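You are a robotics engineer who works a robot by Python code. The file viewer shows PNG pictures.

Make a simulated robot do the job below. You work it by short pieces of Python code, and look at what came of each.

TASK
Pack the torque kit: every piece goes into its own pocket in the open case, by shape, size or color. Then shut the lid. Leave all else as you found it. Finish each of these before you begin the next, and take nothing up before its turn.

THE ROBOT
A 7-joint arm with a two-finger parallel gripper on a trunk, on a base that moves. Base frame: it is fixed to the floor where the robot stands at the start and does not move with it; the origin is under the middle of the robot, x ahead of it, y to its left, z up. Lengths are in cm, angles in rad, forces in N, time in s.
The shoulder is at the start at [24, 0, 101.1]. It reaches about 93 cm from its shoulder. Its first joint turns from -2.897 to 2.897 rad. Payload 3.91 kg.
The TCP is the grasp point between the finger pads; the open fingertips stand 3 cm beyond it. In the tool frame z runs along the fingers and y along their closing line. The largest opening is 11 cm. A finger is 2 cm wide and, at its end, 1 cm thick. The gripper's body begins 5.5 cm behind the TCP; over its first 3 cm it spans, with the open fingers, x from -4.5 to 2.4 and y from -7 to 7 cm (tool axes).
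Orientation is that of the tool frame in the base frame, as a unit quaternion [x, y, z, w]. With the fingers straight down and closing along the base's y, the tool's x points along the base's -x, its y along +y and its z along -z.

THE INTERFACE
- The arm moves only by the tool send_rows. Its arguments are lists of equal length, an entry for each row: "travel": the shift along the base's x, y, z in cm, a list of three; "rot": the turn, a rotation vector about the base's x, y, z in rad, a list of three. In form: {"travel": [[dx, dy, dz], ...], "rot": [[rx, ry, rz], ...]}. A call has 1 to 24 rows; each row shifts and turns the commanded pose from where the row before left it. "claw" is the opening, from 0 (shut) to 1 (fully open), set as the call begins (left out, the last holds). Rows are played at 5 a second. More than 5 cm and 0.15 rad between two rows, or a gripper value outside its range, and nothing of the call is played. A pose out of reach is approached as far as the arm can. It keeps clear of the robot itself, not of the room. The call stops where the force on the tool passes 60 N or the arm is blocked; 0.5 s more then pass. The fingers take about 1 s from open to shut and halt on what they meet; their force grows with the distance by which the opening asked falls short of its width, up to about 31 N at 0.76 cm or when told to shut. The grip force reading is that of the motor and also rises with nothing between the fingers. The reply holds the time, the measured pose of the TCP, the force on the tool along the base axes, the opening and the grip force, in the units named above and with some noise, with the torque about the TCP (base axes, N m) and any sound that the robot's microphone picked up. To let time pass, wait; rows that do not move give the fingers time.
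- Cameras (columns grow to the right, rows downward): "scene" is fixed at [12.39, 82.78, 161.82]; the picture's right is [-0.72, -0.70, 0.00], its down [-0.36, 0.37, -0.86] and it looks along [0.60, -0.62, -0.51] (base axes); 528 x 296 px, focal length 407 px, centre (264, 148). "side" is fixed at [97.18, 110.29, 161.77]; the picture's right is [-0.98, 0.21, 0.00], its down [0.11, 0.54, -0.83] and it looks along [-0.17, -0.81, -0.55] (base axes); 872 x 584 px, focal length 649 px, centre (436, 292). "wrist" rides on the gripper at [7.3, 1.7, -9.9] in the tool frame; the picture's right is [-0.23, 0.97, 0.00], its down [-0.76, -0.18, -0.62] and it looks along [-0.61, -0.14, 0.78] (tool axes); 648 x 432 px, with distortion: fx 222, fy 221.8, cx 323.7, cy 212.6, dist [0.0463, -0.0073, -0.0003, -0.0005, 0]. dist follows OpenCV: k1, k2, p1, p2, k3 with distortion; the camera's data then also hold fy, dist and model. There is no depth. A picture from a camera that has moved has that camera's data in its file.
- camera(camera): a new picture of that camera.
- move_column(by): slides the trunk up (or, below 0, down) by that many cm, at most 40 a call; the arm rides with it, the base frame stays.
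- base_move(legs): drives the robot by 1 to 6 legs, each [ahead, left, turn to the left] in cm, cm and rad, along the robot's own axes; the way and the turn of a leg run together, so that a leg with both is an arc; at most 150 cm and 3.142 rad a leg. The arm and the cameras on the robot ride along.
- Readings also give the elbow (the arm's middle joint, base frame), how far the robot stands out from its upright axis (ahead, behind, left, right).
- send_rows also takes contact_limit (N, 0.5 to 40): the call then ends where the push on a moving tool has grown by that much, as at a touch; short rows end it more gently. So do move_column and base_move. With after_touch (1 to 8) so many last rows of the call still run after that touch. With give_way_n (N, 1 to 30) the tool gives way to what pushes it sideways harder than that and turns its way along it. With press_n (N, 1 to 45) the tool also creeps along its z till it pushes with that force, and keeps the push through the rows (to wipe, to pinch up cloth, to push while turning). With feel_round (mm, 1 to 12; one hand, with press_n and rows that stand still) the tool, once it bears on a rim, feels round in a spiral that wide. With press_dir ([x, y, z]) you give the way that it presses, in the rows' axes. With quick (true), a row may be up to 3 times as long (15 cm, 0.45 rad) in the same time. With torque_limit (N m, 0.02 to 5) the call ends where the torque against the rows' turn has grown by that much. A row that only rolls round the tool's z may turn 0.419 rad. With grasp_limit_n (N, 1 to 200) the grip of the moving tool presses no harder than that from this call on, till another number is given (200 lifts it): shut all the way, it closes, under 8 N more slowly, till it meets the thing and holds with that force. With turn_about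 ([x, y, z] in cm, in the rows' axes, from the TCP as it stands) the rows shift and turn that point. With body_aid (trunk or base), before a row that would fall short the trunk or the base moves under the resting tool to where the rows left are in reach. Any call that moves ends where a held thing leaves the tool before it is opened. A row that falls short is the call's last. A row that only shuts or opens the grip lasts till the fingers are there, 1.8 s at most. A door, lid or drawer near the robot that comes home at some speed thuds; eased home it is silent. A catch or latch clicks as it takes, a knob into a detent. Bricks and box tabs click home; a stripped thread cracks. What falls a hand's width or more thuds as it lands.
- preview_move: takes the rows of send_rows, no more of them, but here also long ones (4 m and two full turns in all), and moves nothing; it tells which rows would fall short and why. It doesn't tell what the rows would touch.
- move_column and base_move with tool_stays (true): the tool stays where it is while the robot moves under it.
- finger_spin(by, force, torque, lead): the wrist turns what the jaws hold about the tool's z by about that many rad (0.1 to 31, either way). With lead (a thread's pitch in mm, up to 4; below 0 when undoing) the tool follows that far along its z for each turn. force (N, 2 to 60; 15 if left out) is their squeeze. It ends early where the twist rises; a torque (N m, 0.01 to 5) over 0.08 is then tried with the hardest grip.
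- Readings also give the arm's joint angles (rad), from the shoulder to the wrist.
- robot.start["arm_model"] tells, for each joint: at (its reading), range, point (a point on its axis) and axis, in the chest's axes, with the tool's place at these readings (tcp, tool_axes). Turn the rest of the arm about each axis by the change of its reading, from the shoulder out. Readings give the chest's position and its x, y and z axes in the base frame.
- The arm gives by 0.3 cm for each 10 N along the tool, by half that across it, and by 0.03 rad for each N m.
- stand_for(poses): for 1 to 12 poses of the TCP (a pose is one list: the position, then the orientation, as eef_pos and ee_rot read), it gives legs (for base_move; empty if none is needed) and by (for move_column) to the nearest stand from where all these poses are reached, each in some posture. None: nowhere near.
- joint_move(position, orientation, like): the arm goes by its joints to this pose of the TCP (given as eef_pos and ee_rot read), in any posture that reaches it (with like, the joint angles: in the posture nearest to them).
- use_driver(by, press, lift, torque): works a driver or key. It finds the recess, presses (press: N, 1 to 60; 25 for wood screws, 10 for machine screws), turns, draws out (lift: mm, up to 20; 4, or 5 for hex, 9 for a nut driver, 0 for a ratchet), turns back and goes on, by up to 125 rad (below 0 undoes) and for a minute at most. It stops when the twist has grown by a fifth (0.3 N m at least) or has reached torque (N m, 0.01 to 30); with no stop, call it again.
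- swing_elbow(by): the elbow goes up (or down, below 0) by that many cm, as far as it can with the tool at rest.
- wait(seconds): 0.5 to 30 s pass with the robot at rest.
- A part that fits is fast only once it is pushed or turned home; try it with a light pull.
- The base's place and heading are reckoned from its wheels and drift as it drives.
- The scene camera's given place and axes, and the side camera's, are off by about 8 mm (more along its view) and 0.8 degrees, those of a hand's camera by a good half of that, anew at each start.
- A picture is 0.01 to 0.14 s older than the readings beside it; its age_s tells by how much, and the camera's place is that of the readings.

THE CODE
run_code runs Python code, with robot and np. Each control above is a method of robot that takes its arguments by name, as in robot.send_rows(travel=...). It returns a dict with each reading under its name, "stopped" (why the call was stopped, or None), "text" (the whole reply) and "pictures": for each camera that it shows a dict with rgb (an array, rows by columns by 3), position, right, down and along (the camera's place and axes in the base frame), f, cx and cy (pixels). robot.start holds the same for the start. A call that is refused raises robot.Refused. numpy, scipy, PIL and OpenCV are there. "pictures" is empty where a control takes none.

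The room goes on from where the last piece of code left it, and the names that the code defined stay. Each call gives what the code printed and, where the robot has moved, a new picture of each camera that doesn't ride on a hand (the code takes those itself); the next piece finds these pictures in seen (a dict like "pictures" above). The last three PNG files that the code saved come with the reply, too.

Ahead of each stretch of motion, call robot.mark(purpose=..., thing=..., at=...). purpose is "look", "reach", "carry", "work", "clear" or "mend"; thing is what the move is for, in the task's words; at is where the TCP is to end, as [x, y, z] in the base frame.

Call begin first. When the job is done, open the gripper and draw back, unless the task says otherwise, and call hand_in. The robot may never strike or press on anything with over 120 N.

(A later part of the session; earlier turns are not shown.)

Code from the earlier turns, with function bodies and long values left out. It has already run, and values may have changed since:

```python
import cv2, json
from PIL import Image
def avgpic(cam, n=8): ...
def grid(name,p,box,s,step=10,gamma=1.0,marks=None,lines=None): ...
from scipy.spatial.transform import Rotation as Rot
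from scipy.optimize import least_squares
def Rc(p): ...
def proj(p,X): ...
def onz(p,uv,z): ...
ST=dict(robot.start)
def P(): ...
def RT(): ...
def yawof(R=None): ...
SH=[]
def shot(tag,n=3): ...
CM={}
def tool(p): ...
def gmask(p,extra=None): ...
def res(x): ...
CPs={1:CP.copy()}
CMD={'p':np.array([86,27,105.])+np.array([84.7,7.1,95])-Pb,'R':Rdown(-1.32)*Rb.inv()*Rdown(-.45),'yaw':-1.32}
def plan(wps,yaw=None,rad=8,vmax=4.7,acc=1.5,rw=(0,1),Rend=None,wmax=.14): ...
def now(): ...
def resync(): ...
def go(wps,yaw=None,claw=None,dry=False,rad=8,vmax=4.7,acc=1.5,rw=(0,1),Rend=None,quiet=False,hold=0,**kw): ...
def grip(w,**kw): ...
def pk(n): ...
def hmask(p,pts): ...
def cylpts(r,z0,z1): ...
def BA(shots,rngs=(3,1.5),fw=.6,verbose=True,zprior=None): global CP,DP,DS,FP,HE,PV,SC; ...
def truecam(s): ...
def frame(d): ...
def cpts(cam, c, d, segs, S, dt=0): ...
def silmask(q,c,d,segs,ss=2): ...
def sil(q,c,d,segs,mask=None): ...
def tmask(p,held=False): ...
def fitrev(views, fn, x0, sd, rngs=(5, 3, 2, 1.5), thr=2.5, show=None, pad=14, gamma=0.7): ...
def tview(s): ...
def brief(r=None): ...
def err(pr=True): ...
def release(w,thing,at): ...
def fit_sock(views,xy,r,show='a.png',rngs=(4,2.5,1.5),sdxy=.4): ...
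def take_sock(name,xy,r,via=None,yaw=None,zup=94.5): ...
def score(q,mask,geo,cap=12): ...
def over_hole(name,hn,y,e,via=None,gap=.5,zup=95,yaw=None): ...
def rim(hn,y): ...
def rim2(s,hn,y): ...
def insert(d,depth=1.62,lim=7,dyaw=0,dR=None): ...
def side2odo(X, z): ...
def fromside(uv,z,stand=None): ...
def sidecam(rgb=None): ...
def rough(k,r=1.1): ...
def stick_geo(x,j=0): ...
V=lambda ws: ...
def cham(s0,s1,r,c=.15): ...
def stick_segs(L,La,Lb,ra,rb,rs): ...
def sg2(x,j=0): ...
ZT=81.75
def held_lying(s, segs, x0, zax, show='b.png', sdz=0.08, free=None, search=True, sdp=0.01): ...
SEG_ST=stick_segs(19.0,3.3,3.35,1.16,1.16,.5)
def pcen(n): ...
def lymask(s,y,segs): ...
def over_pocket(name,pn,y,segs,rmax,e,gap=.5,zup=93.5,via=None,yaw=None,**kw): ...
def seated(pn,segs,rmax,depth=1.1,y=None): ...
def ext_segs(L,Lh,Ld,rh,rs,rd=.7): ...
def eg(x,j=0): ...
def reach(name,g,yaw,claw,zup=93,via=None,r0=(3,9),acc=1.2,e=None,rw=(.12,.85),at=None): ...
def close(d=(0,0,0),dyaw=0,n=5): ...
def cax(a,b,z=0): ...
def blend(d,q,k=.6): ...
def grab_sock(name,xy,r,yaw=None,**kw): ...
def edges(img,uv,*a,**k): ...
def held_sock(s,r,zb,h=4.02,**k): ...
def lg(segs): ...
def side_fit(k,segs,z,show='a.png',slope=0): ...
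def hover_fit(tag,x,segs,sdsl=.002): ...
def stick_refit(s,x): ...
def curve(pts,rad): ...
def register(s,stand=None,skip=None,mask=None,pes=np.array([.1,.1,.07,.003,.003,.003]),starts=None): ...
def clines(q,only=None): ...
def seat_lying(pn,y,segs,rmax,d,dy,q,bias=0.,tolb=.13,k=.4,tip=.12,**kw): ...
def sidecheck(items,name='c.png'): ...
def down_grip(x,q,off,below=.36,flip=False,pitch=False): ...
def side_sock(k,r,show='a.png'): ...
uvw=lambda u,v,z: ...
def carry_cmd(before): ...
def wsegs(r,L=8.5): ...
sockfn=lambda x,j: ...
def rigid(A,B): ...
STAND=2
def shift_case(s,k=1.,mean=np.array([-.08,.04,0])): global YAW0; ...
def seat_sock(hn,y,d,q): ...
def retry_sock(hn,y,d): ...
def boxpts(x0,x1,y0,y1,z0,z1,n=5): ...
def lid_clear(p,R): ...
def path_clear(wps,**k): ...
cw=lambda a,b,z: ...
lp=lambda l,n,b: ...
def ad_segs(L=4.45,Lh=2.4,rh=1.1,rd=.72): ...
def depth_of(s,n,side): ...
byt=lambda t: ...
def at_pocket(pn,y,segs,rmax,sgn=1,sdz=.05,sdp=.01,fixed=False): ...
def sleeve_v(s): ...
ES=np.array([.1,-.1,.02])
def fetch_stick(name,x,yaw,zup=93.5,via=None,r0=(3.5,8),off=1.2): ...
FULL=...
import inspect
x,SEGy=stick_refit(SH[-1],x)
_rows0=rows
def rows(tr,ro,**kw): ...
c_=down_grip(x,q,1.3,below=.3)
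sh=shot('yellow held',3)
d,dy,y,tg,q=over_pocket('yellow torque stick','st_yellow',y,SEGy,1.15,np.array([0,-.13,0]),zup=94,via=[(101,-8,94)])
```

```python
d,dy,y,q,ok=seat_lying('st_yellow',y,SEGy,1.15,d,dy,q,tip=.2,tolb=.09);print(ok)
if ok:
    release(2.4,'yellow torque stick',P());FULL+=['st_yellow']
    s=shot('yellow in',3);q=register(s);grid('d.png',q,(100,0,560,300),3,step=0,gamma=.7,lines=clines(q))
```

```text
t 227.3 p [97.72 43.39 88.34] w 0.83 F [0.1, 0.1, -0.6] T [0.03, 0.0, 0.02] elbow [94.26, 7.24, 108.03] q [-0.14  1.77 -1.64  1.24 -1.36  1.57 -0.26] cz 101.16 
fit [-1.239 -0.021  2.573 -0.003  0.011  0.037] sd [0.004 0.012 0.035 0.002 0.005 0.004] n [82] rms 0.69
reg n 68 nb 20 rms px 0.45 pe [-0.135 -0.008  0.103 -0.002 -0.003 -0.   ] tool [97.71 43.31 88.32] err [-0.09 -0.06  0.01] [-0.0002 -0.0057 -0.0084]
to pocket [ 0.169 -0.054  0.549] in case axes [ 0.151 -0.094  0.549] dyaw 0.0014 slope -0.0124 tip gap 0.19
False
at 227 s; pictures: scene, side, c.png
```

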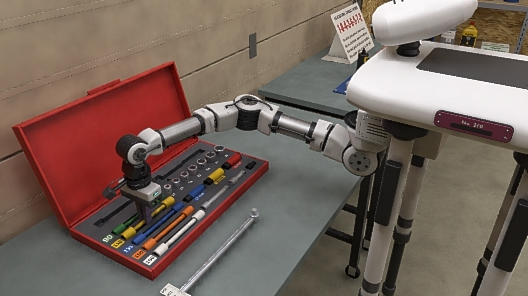

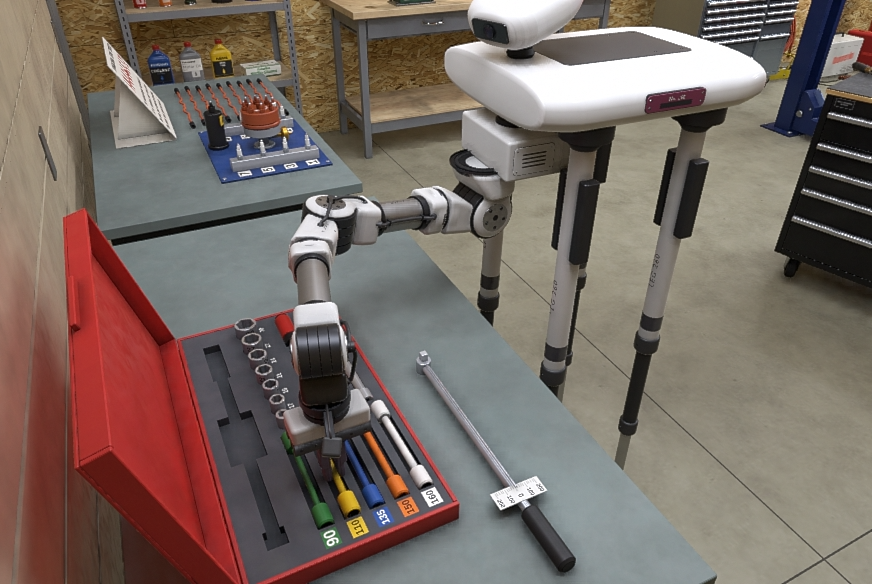

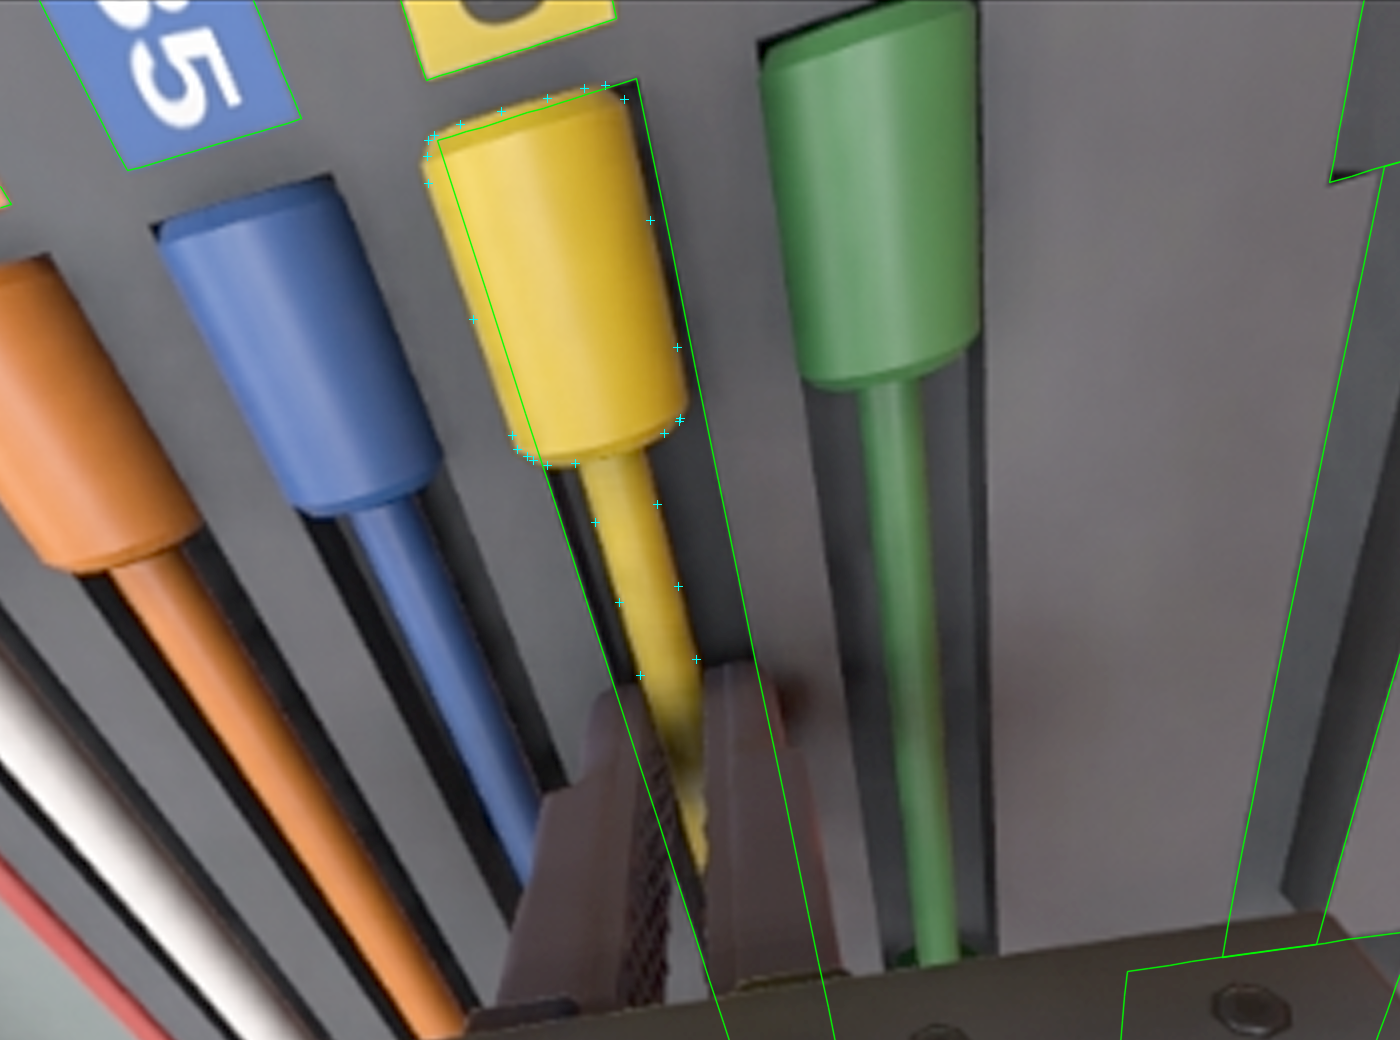

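```python
release(2.4,'yellow torque stick',P());FULL+=['st_yellow']
s=shot('yellow in',3);q=register(s);grid('d.png',q,(100,0,560,300),3,step=0,gamma=.7,lines=clines(q))
```

```text
grip -> w 2.44 gf 0.1 F [0.1, 1.1, -0.5] T [-0.03, -0.01, 0.03] t 227.8 None
reg n 61 nb 20 rms px 0.40 pe [-0.037 -0.003  0.092 -0.001  0.002  0.001] tool [97.75 43.34 88.31] err [-0.05 -0.03  0.  ] [ 0.001  -0.0012 -0.0074]
at 228 s; pictures: scene, side, d.png
```

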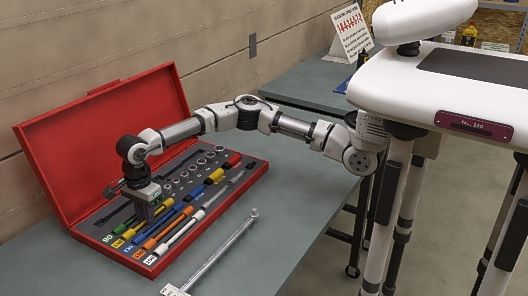

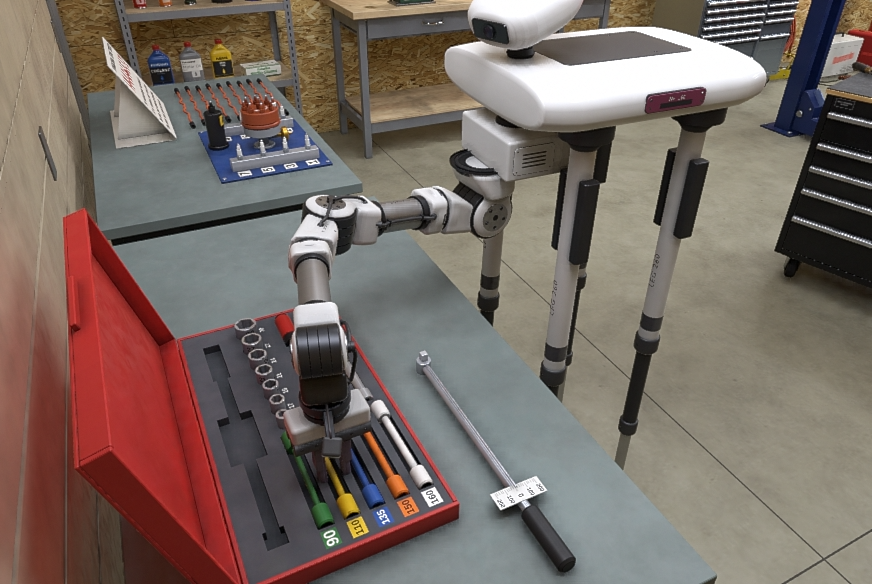

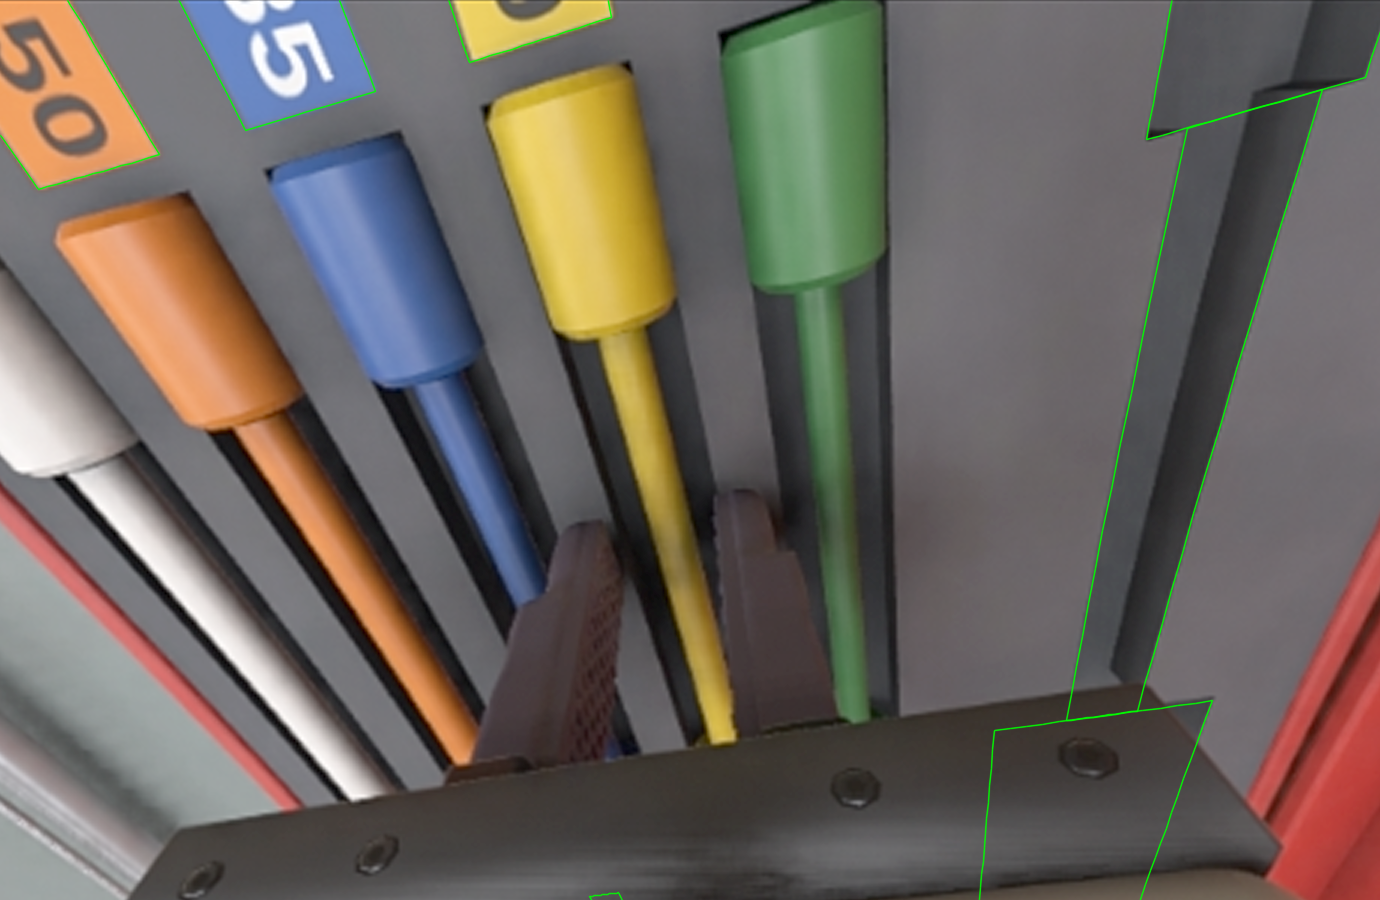

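```python
print([ (i,s['tag'],np.round(s['P'],0).tolist()) for i,s in enumerate(SH)])
sp=avgpic('side',8);qs=sidecam(sp['rgb']);grid('a.png',qs,(400,335,600,584),5,step=0,gamma=.9)
grid('b.png',q,(0,0,648,432),2,step=0,gamma=.8)
```

```text
[(0, 'way1', [86.0, 27.0, 105.0]), (1, 's30 hover', [85.0, 8.0, 95.0]), (2, 's30 pre', [84.0, 9.0, 87.0]), (3, 's30 gripped', [84.0, 9.0, 87.0]), (4, 's30 over hole', [111.0, 5.0, 92.0]), (5, 's30 rim', [111.0, 5.0, 91.0]), (6, 's30 in', [111.0, 5.0, 89.0]), (7, 's17 held', [83.0, 15.0, 87.0]), (8, 'h17 rim', [105.0, 28.0, 91.0]), (9, 's17 in', [106.0, 28.0, 89.0]), (10, 'orange hover', [70.0, 4.0, 93.0]), (11, 'orange pre', [70.0, 5.0, 86.0]), (12, 'orange held', [70.0, 4.0, 86.0]), (13, 'st_orange rim', [91.0, 41.0, 90.0]), (14, 'st_orange rim', [90.0, 41.0, 88.0]), (15, 'st_orange rel', [90.0, 41.0, 88.0]), (16, 'extL pre', [85.0, -6.0, 86.0]), (17, 'extL held', [85.0, -6.0, 85.0]), (18, 'extL rim', [92.0, 23.0, 90.0]), (19, 'extL rim', [92.0, 23.0, 88.0]), (20, 'extL rel', [92.0, 23.0, 88.0]), (21, '13 mm socket held', [76.0, -13.0, 88.0]), (22, 'h13 rim', [105.0, 31.0, 91.0]), (23, 'h13 rim', [105.0, 31.0, 91.0]), (24, 'h13 in', [105.0, 31.0, 89.0]), (25, 'green hover', [76.0, -28.0, 88.0]), (26, 'green held', [76.0, -28.0, 85.0]), (27, 'st_green rim', [102.0, 44.0, 89.0]), (28, 'st_green rim', [102.0, 44.0, 89.0]), (29, 'st_green rim', [102.0, 44.0, 89.0]), (30, 'st_green rim', [102.0, 44.0, 89.0]), (31, 'st_green rel', [102.0, 44.0, 89.0]), (32, 'extS hover', [88.0, -22.0, 87.0]), (33, 'extS held', [89.0, -22.0, 85.0]), (34, 'extS rim', [96.0, 10.0, 89.0]), (35, 'extS rim', [96.0, 10.0, 88.0]), (36, 'extS rel', [96.0, 10.0, 88.0]), (37, '27 mm socket held', [96.0, -14.0, 87.0]), (38, 'h27 rim', [110.0, 10.0, 91.0]), (39, 'h27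 rim', [110.0, 10.0, 91.0]), (40, 'h27 in', [110.0, 10.0, 89.0]), (41, '21 mm socket held', [103.0, -13.0, 88.0]), (42, 'h21 rim', [108.0, 19.0, 91.0]), (43, 'h21 rim', [108.0, 19.0, 91.0]), (44, 'h21 in', [108.0, 19.0, 89.0]), (45, 'stand2', [114.0, -8.0, 99.0]), (46, 's19 held', [111.0, -23.0, 87.0]), (47, 'h19 rim', [106.0, 24.0, 92.0]), (48, 'h19 rim', [106.0, 24.0, 92.0]), (49, 'h19 rim', [107.0, 23.0, 91.0]), (50, 'h19 in', [107.0, 23.0, 91.0]), (51, 'h19 in', [107.0, 23.0, 89.0]), (52, 's24 hover', [123.0, -1.0, 90.0]), (53, 's24 held', [124.0, -1.0, 87.0]), (54, 'h24 rim', [109.0, 15.0, 91.0]), (55, 'h24 rim', [109.0, 15.0, 91.0]), (56, 'h24 in', [109.0, 15.0, 89.0]), (57, 'adapter hover', [120.0, -38.0, 88.0]), (58, 'adapter held', [119.0, -38.0, 86.0]), (59, 'adapter rim', [97.0, 4.0, 89.0]), (60, 'adapter rim', [97.0, 4.0, 89.0]), (61, 'adapter rim', [97.0, 4.0, 88.0]), (62, 'adapter rel', [97.0, 4.0, 88.0]), (63, 'red hover', [120.0, -10.0, 89.0]), (64, 'red held', [120.0, -10.0, 86.0]), (65, 'Wred rim', [103.0, 6.0, 90.0]), (66, 'Wred rim', [104.0, 6.0, 88.0]), (67, 'red rel', [104.0, 6.0, 88.0]), (68, 'Wred rel', [104.0, 6.0, 88.0]), (69, 'blue hover', [129.0, -11.0, 88.0]), (70, 'blue held', [129.0, -11.0, 86.0]), (71, 'Wblue rim', [99.0, 26.0, 89.0]), (72, 'Wblue rim', [99.0, 26.0, 89.0]), (73, 'Wblue rim', [98.0, 26.0, 89.0]), (74, 'Wblue rim', [98.0, 26.0, 88.0]), (75, 'blue rel', [98.0, 26.0, 88.0]), (76, 'yellow hover', [66.0, 31.0, 88.0]), (77, 'yellow held', [67.0, 32.0, 86.0]), (78, 'Wyellow rim', [101.0, 16.0, 90.0]), (79, 'Wyellow rim', [101.0, 16.0, 89.0]), (80, 'Wyellow rim', [101.0, 16.0, 88.0]), (81, 'yellow rel', [101.0, 16.0, 88.0]), (82, 'white torque stick hover', [108.0, -36.0, 88.0]), (83, 'white torque stick held', [107.0, -36.0, 86.0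]), (84, 'st_white rim', [87.0, 40.0, 89.0]), (85, 'st_white rim', [87.0, 40.0, 89.0]), (86, 'st_white rim', [87.0, 40.0, 88.0]), (87, 'white rel', [87.0, 40.0, 88.0]), (88, 'st_white rel', [87.0, 40.0, 88.0]), (89, 'blue torque stick hover', [122.0, -24.0, 88.0]), (90, 'blue torque stick held', [123.0, -24.0, 85.0]), (91, 'st_blue rim', [94.0, 42.0, 89.0]), (92, 'st_blue rim', [94.0, 42.0, 89.0]), (93, 'st_blue rim', [94.0, 42.0, 88.0]), (94, 'blue rel', [94.0, 42.0, 88.0]), (95, 'yellow torque stick hover', [90.0, -42.0, 91.0]), (96, 'yellow torque stick held', [89.0, -43.0, 87.0]), (97, 'ystick again', [89.0, -43.0, 87.0]), (98, 'yellow hover2', [89.0, -43.0, 87.0]), (99, 'yellow held', [89.0, -43.0, 86.0]), (100, 'st_yellow rim', [98.0, 43.0, 90.0]), (101, 'st_yellow rim', [98.0, 43.0, 88.0]), (102, 'yellow in', [98.0, 43.0, 88.0])]
at 228 s; pictures: a.png, b.png
```

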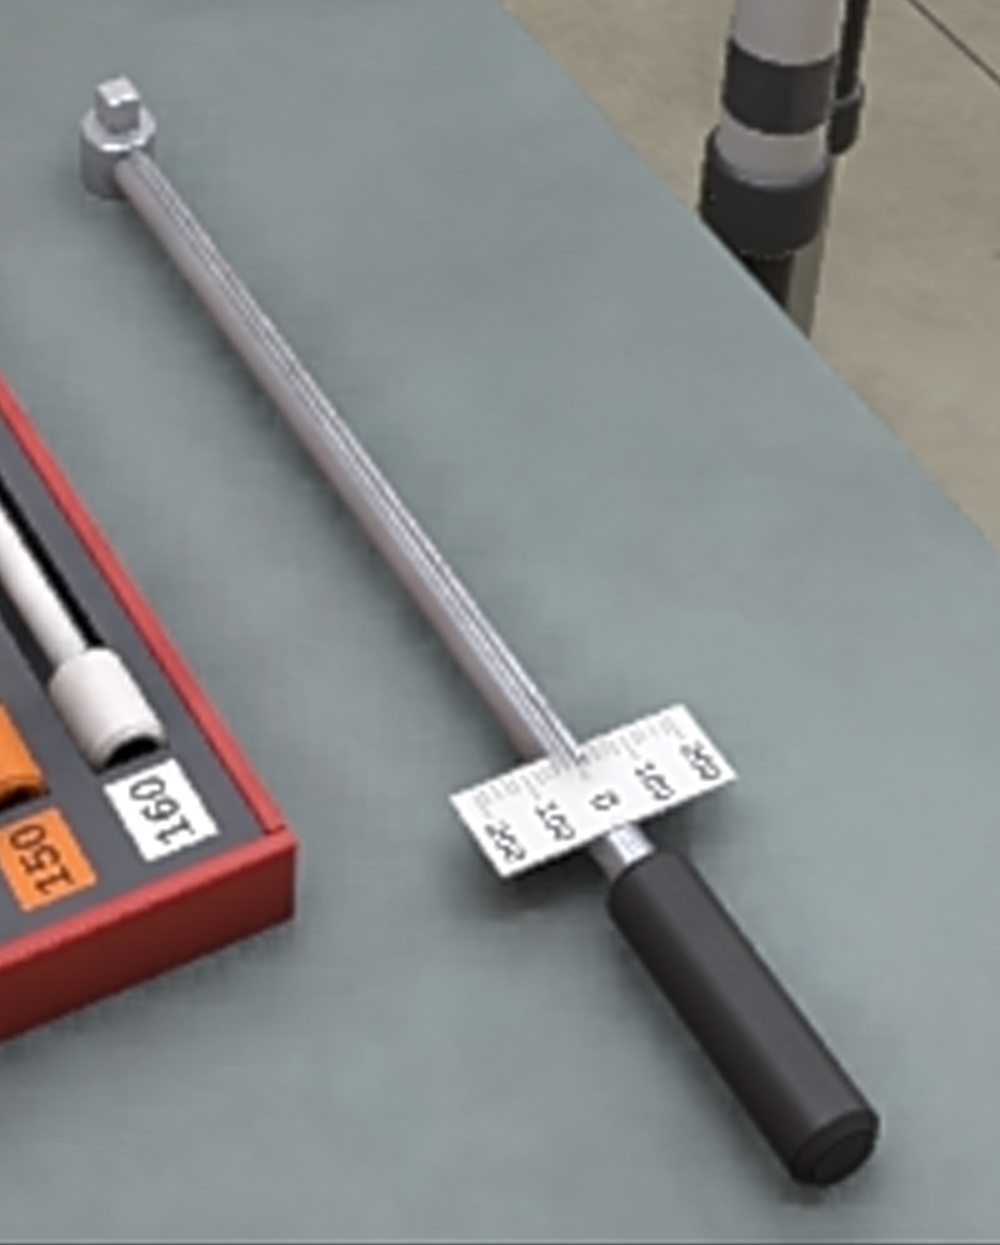

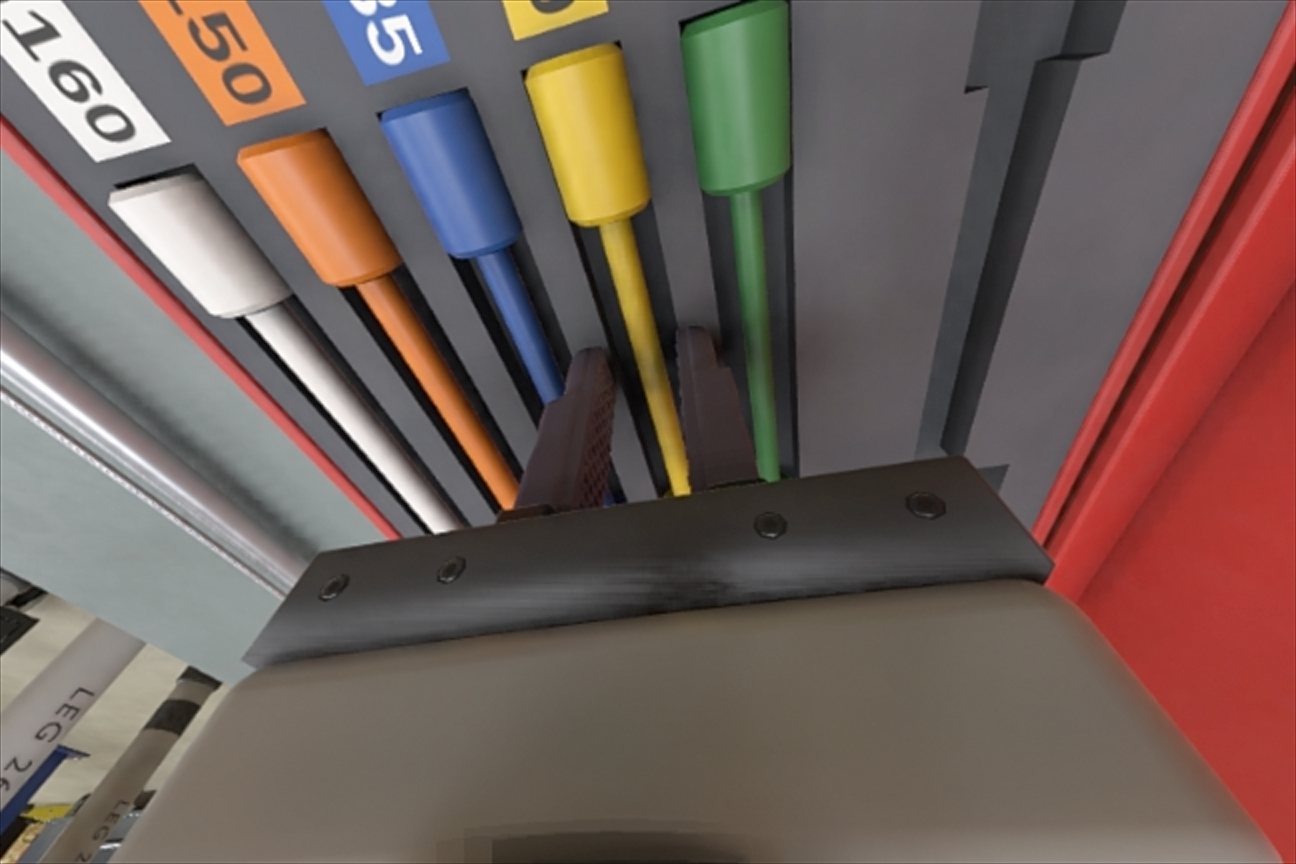

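```python
ims=[SH[i]['rgb'] for i in (0,13,76,77,84,91)]
im=np.vstack([np.hstack(ims[:2]),np.hstack(ims[2:4]),np.hstack(ims[4:])])
Image.fromarray((255*(im/255.)**.8).astype(np.uint8)).save('a.png')
for n in CM:
    if n.startswith('wr'):print(n,CM[n],pk(n))
```

```text
wr_head ['r', [23.76, 26.76, 50.6, 53.56], [0, 1, 3]] [23.49733657 26.46719876 49.75522256 52.70013354]
wr_b1 ['r', [24.28, 26.2, 36.72, 50.6], [0, 1]] [24.08372134 25.9142788  36.10695181 49.75522258]
wr_rel ['r', [22.4, 28.08, 25.6, 36.72], [0, 1]] [22.17591115 27.77326546 25.17260219 36.10695458]
wr_b2 ['r', [24.28, 26.2, 15.48, 25.6], [0, 1]] [24.02525666 25.92358052 15.22155914 25.17259931]
wr_han ['r', [23.74, 26.76, 4.92, 15.48], [0, 1, 2]] [23.47712776 26.48537732  4.9284822  15.22155642]
at 228 s; pictures: a.png
```

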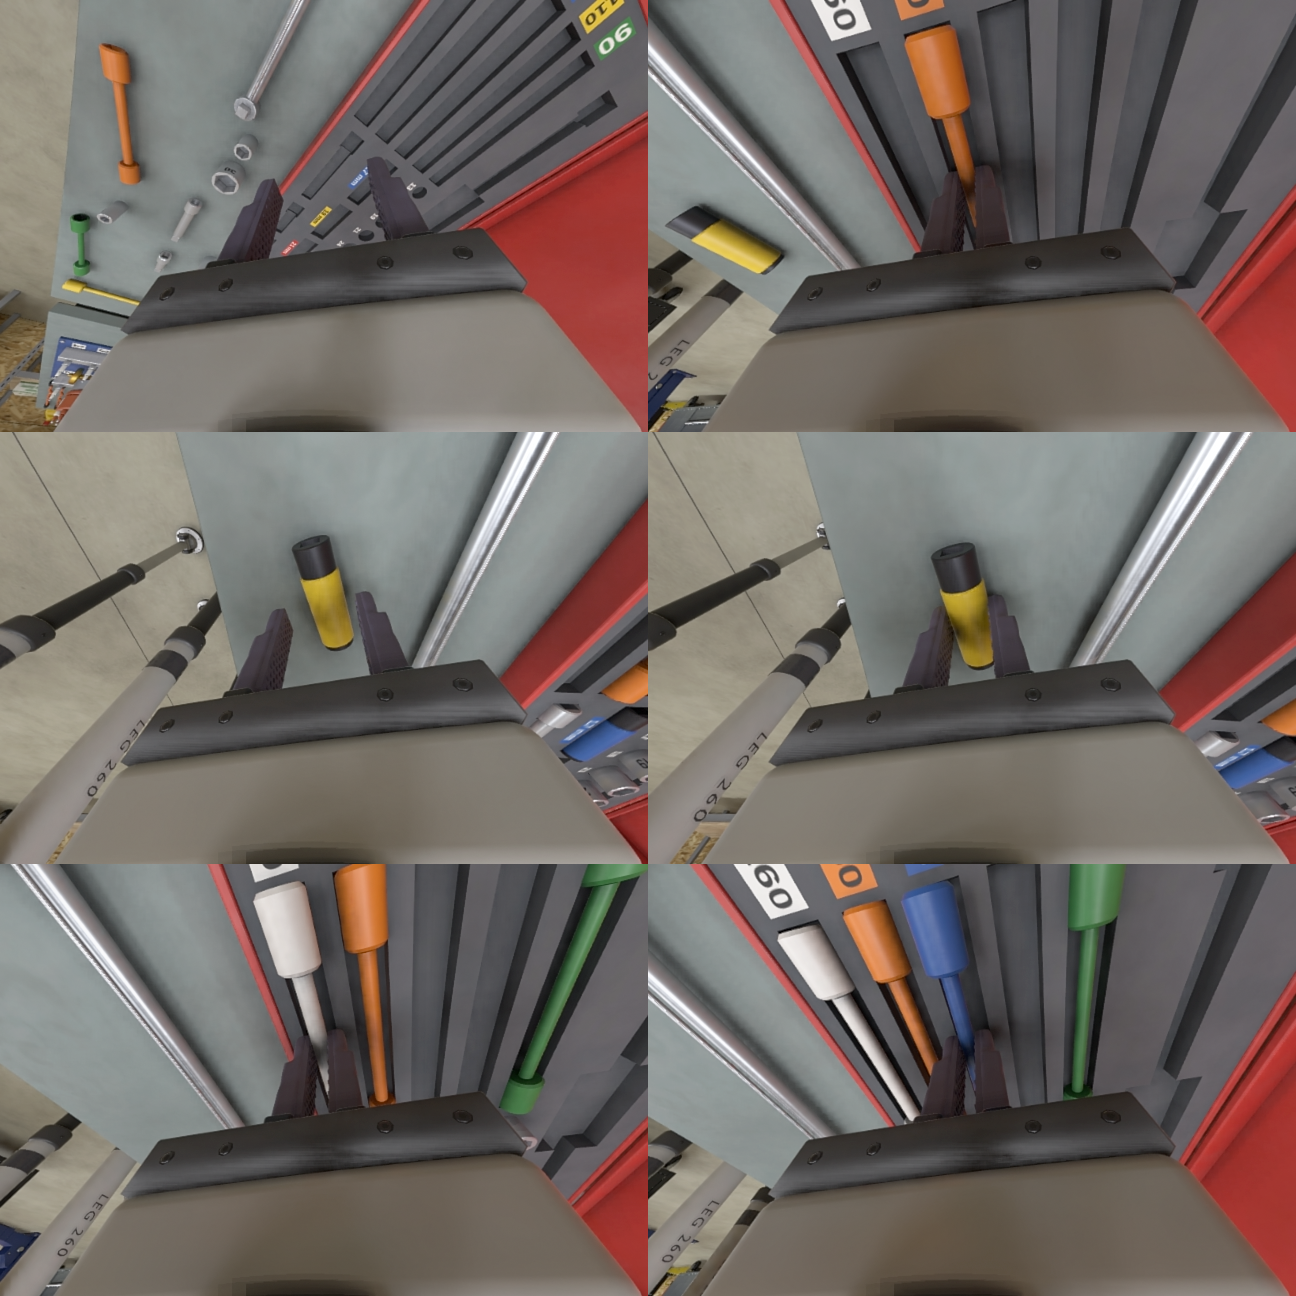

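```python
def allcam(i):
    s=SH[i];q=dict(truecam(s));st=s.get('stand',1 if i<45 else 2)
    if st!=STAND:
        c0,c1=CPs[st],CPs[STAND];Rz=Rot.from_rotvec([0,0,c1[3]-c0[3]]).as_matrix()
        q['position']=Rz@(q['position']-c0[:3])+c1[:3];q['right'],q['down'],q['along']=Rc(q)@Rz.T;q['t']=Rz@(q['t']-c0[:3])+c1[:3];q['Rm']=Rz@q['Rm']
    return q
print(CPs)
hd=np.array([79.2,19.6,83.5]);pl=np.array([71.2,52.5,84.]);
for i in range(len(SH)):
    q_=allcam(i);o=[]
    for X in (hd,pl):
        c=(X-q_['position'])@Rc(q_).T
        if c[2]>0 and np.hypot(*c[:2])<1.8*c[2]:
            u=proj(q_,X)
            if 0<u[0]<648 and 0<u[1]<432 and gmask(SH[i])[int(u[1]),int(u[0])]==0:o.append((u.round().tolist(),round(np.linalg.norm(c))))
            else:o.append(None)
        else:o.append(None)
    if any(o):print(i,SH[i]['tag'],'pe' in SH[i],o)
def crop(q,X,h,s):
    u=proj(q,X);M=np.array([[s,0,(h-u[0])*s],[0,s,(h-u[1])*s]]);im=cv2.warpAffine(q['rgb'],M,(2*h*s,2*h*s),flags=cv2.INTER_CUBIC);return (255*(im/255.)**.8).astype(np.uint8)
Image.fromarray(np.hstack([crop(allcam(0),hd,35,7),crop(qs,hd,24,10)[5:475].repeat(1,0) if False else cv2.resize(crop(qs,hd,24,10),(490,490)),crop(allcam(84),np.array([75,36,83.]),49,5)])).save('a.png')
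```

```text
{1: array([94.87000725, -3.27353983, 85.15124723,  0.24942591]), 2: array([94.82917102, -3.20041784, 85.15124723,  0.25059313])}
0 way1 True [([249.0, 104.0], 34), None]
7 s17 held True [([269.0, 105.0], 15), None]
8 h17 rim True [([67.0, 220.0], 36), None]
9 s17 in True [([43.0, 233.0], 35), None]
18 extL rim True [([174.0, 199.0], 24), None]
19 extL rim True [([170.0, 207.0], 23), None]
20 extL rel True [([170.0, 207.0], 23), None]
22 h13 rim True [([94.0, 240.0], 37), None]
23 h13 rim True [([93.0, 243.0], 37), None]
24 h13 in True [([78.0, 255.0], 36), None]
47 h19 rim True [([29.0, 183.0], 35), None]
48 h19 rim True [([26.0, 184.0], 35), None]
49 h19 rim True [([13.0, 184.0], 35), None]
50 h19 in True [([8.0, 185.0], 35), None]
71 Wblue rim True [([115.0, 221.0], 29), None]
72 Wblue rim True [([115.0, 221.0], 29), None]
73 Wblue rim True [([110.0, 222.0], 29), None]
74 Wblue rim True [([106.0, 225.0], 28), None]
75 blue rel False [([105.0, 224.0], 28), None]
at 228 s; pictures: a.png
```

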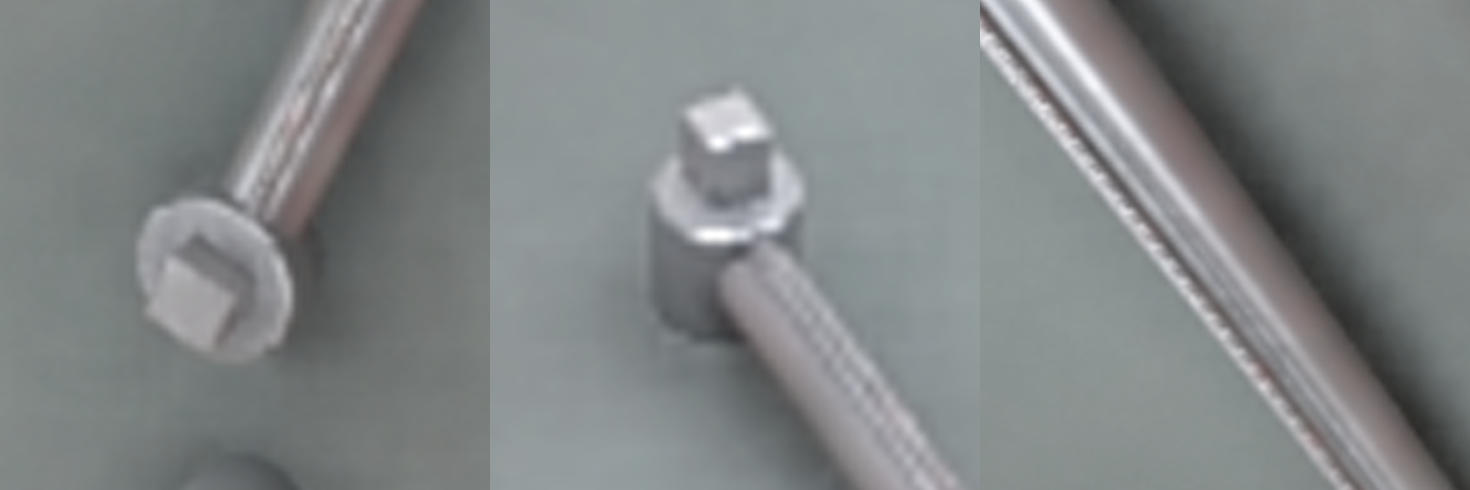

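```python
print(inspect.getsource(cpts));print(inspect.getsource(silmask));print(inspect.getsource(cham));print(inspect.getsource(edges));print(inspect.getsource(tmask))
ims=[crop(allcam(7),hd,49,5),crop(allcam(19),hd,49,5),crop(allcam(73),hd,49,5)]
Image.fromarray(np.hstack(ims)).save('a.png')
sc=avgpic('scene',8);print(sc.keys());grid('b.png',sc,(140,195,280,296),8,step=0,gamma=.8)
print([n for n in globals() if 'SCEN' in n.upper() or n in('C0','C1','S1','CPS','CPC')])
```

```text
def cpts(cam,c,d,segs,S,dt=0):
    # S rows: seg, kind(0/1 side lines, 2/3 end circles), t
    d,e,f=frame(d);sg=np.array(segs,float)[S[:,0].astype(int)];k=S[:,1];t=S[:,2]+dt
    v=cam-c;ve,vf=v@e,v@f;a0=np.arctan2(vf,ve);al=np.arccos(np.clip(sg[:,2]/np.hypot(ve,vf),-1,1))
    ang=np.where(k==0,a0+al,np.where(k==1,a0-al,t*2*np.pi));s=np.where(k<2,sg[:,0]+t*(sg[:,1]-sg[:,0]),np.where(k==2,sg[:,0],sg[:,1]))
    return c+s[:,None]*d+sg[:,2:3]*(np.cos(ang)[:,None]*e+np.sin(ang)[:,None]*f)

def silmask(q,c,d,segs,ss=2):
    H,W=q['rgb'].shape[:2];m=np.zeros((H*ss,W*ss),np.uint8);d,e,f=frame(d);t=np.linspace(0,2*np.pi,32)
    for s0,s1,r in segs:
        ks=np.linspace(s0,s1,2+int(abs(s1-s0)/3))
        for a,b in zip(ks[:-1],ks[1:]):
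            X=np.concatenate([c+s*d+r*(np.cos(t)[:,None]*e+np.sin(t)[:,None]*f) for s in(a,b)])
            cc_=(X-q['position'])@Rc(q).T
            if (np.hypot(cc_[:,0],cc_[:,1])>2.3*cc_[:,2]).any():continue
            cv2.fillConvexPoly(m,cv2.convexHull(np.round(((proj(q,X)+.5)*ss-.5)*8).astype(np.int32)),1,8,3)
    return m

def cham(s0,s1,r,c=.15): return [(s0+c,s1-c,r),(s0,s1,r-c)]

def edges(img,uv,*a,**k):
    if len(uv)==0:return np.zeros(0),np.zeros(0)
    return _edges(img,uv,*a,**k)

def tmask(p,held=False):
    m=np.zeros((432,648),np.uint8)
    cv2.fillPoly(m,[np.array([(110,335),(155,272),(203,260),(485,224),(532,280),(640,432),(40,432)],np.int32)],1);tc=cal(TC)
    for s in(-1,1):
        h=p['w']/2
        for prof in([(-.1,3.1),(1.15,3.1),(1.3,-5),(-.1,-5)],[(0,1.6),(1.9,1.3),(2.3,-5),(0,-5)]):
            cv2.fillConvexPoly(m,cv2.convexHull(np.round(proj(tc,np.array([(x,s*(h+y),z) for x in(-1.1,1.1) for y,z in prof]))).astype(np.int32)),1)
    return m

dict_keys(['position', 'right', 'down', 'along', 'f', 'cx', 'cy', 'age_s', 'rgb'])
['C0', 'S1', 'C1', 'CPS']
at 228 s; pictures: a.png, b.png
```

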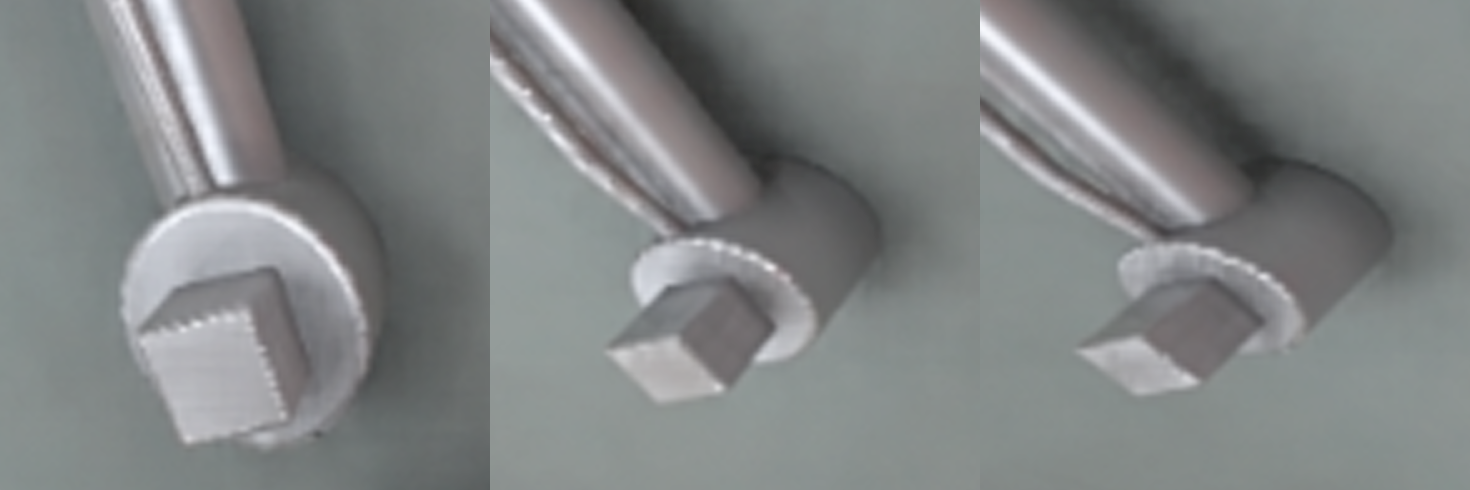

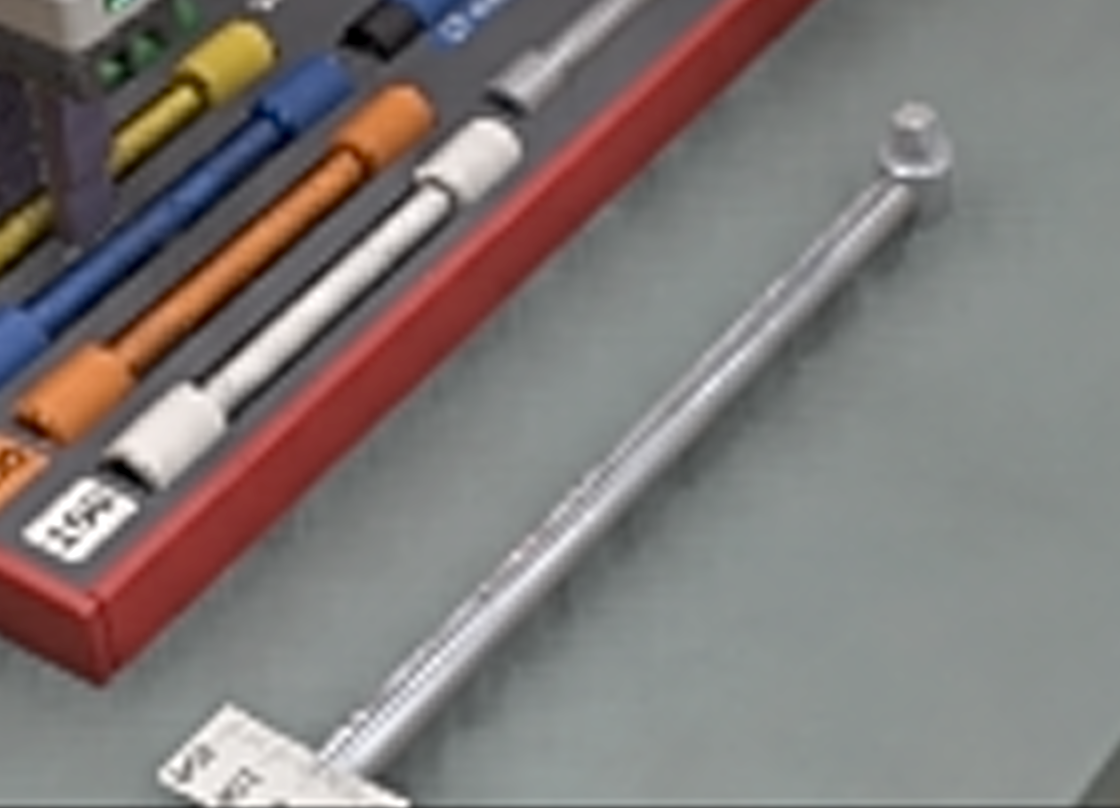

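```python
WN=['rh','h0','h1','dh','rb','wp','rp','s0','L','rH','p0','p1','pw','pz']
WP=dict(rh=1.3,h0=1.3,h1=1.3,dh=1.5,rb=.75,wp=1.3,rp=.15,s0=36.2,L=46.1,rH=1.3,p0=31.5,p1=34.7,pw=3.6,pz=.95)
def wframe(x):
    # x: head centre xyz, heading (head->handle), slope, roll
    R=(Rot.from_rotvec([0,0,x[3]])*Rot.from_rotvec([0,-x[4],0])*Rot.from_rotvec([x[5],0,0])).as_matrix();return np.array(x[:3]),R
def wparts(o,R,g):
    s,t,w=R.T
    box=lambda a0,a1,b0,b1,c0,c1:np.array([o+a*s+b*t+c*w for a in(a0,a1) for b in(b0,b1) for c in(c0,c1)])
    return [('c',o,w,cham(-g['h0'],g['h1'],g['rh'],.08)),('b',box(-.635,.635,-.635,.635,g['h1'],g['h1']+g['dh'])),
      ('c',o,s,[(1.,g['s0']+.1,g['rb'])]),('c',o+g['wp']*w,s,[(4.5,g['p0'],g['rp'])]),('c',o,s,cham(g['s0'],g['L'],g['rH'],.2)),('b',box(g['p0'],g['p1'],-g['pw'],g['pw'],g['pz']-.1,g['pz']))]
BE=[(i,j) for i in range(8) for j in range(i+1,8) if bin(i^j).count('1')==1]
def infov(q,X,k=1.8):
    c=(X-q['position'])@Rc(q).T;return np.hypot(c[:,0],c[:,1])<k*c[:,2]
def pmask(q,p,ss=4):
    if p[0]=='c':return silmask(q,p[1],p[2],p[3],ss)
    H,W=q['rgb'].shape[:2];m=np.zeros((H*ss,W*ss),np.uint8)
    X=np.concatenate([np.linspace(p[1][i],p[1][j],6) for i,j in BE])
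    if infov(q,X,2.3).all():cv2.fillConvexPoly(m,cv2.convexHull(np.round(((proj(q,X)+.5)*ss-.5)*8).astype(np.int32)),1,8,3)
    return m
def ppts(q,p,S,dt=0):
    if p[0]=='c':return cpts(q['position'],p[1],p[2],p[3],S,dt)
    A=p[1][S[:,0].astype(int)];B=p[1][S[:,1].astype(int)];return A+(S[:,2:3]+dt)*(B-A)
def psil(q,parts,mask=None,front=(4,5)):
    ms=[pmask(q,p) for p in parts];out=[];H,W=q['rgb'].shape[:2]
    for k,p in enumerate(parts):
        if p[0]=='c':S,uv,nr=sil(q,p[1],p[2],p[3],mask) if ms[k].any() else (np.zeros((0,3)),np.zeros((0,2)),np.zeros((0,2)))
        else:
            S=np.array([(i,j,t) for i,j in BE if np.linalg.norm(p[1][i]-p[1][j])>.5 for t in np.linspace(.15,.85,max(3,int(np.linalg.norm(p[1][i]-p[1][j])/.3)))]);X=ppts(q,p,S);uv=proj(q,X)
            T=proj(q,ppts(q,p,S,1e-3))-uv;nr=np.c_[T[:,1],-T[:,0]];nr/=np.linalg.norm(nr,axis=1)[:,None]+1e-12
            ok=infov(q,X)&(uv[:,0]>5)&(uv[:,0]<W-6)&(uv[:,1]>5)&(uv[:,1]<H-6);S,uv,nr=S[ok],uv[ok],nr[ok]
            at=lambda m,p:m[np.round((p[:,1]+.5)*4-.5).astype(int),np.round((p[:,0]+.5)*4-.5).astype(int)]
            a,b=at(ms[k],uv+.45*nr),at(ms[k],uv-.45*nr);ok=a!=b;nr=nr*np.where(a>0,-1,1)[:,None]
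            if mask is not None:ok&=mask[uv[:,1].astype(int),uv[:,0].astype(int)]==0
            S,uv,nr=S[ok],uv[ok],nr[ok]
        at=lambda m,p:m[np.round((p[:,1]+.5)*4-.5).astype(int),np.round((p[:,0]+.5)*4-.5).astype(int)]
        ok=np.ones(len(S),bool)
        for j,m in enumerate(ms):
            if j!=k and len(S):
                for dd in(0,1.2,2.5):ok&=at(m,uv+dd*nr)==0
        out.append((S[ok],uv[ok],nr[ok]))
    return out
def fitparts(views,fn,x0,sd,rngs=(4,2.5,1.5),thr=2.5,use=None):
    x0=np.array(x0,float);sd=np.array(sd,float);x=x0.copy()
    for rng in rngs:
        M=[]
        for j,(q,mask,wt) in enumerate(views):
            for k,(S,uv,nr) in enumerate(psil(q,fn(x,j),mask)):
                if len(S)==0 or (use is not None and k not in use):continue
                off,st=edges(q['rgb'],uv,nr,rng,np.zeros(len(uv)),thr=thr,tl=1.);g=st>0
                if g.any():M.append((j,k,S[g],uv[g]+nr[g]*off[g,None],nr[g],wt*np.clip(st[g]/10,.25,1)))
        def res(x):
            Ps=[fn(x,j) for j in range(len(views))]
            r=[((proj(views[j][0],ppts(views[j][0],Ps[j][k],S))-m)*nr).sum(1)*w/(.25*rng) for j,k,S,m,nr,w in M]
            return np.concatenate([np.sign(e)*np.sqrt(2*np.log1p(e*e/2)) for e in r]+[(x-x0)/sd])
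        o=least_squares(res,x,x_scale=sd,max_nfev=20);x=o.x
    s=np.sqrt(np.diag(np.linalg.inv(o.jac.T@o.jac)));return x,s,M,np.sqrt(np.mean(o.fun**2))
def overlay(q,parts,box,sc,M=None,j=0,gamma=.8):
    x0,y0,x1,y1=box;Mx=np.array([[sc,0,(-x0+.5)*sc-.5],[0,sc,(-y0+.5)*sc-.5]]);im=cv2.warpAffine(q['rgb'],Mx,(int((x1-x0)*sc),int((y1-y0)*sc)),flags=cv2.INTER_CUBIC)
    im=np.ascontiguousarray((255*(im/255.)**gamma).astype(np.uint8))
    for S,uv,nr in psil(q,parts):
        for p in uv:cv2.circle(im,tuple(np.round(Mx@np.r_[p,1]).astype(int).tolist()),2,(0,255,0),-1)
    for m in M or []:
        if m[0]==j:
            for p in m[3]:cv2.circle(im,tuple(np.round(Mx@np.r_[p,1]).astype(int).tolist()),1,(255,0,255),-1)
    return im
f5=lambda u,v:np.array([400+(u+.5)/5-.5,335+(v+.5)/5-.5])
h_=onz(qs,f5(118,125),ZT+2.6);e_=onz(qs,f5(835,1148),ZT+1.3);print(h_,e_,np.linalg.norm((h_-e_)[:2]))
xw=np.r_[h_[:2],ZT+1.3,np.arctan2(*(e_-h_)[1::-1]),0,0];o,R=wframe(xw)
for u in [(450,795),(683,704),(740,778),(503,880)]:print(((onz(qs,f5(*u),ZT+2.25)-o)@R).round(2))
Image.fromarray(overlay(qs,wparts(o,R,WP),(400,335,600,584),5)).save('a.png')
```

```text
[79.22626644 19.05236492 84.35      ] [68.52028957 63.37738169 83.05      ] 45.59961680624862
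[31.67 -3.94  0.95]
[31.77  4.11  0.95]
[34.84  4.1   0.95]
[34.93 -4.06  0.95]
at 228 s; pictures: a.png
```

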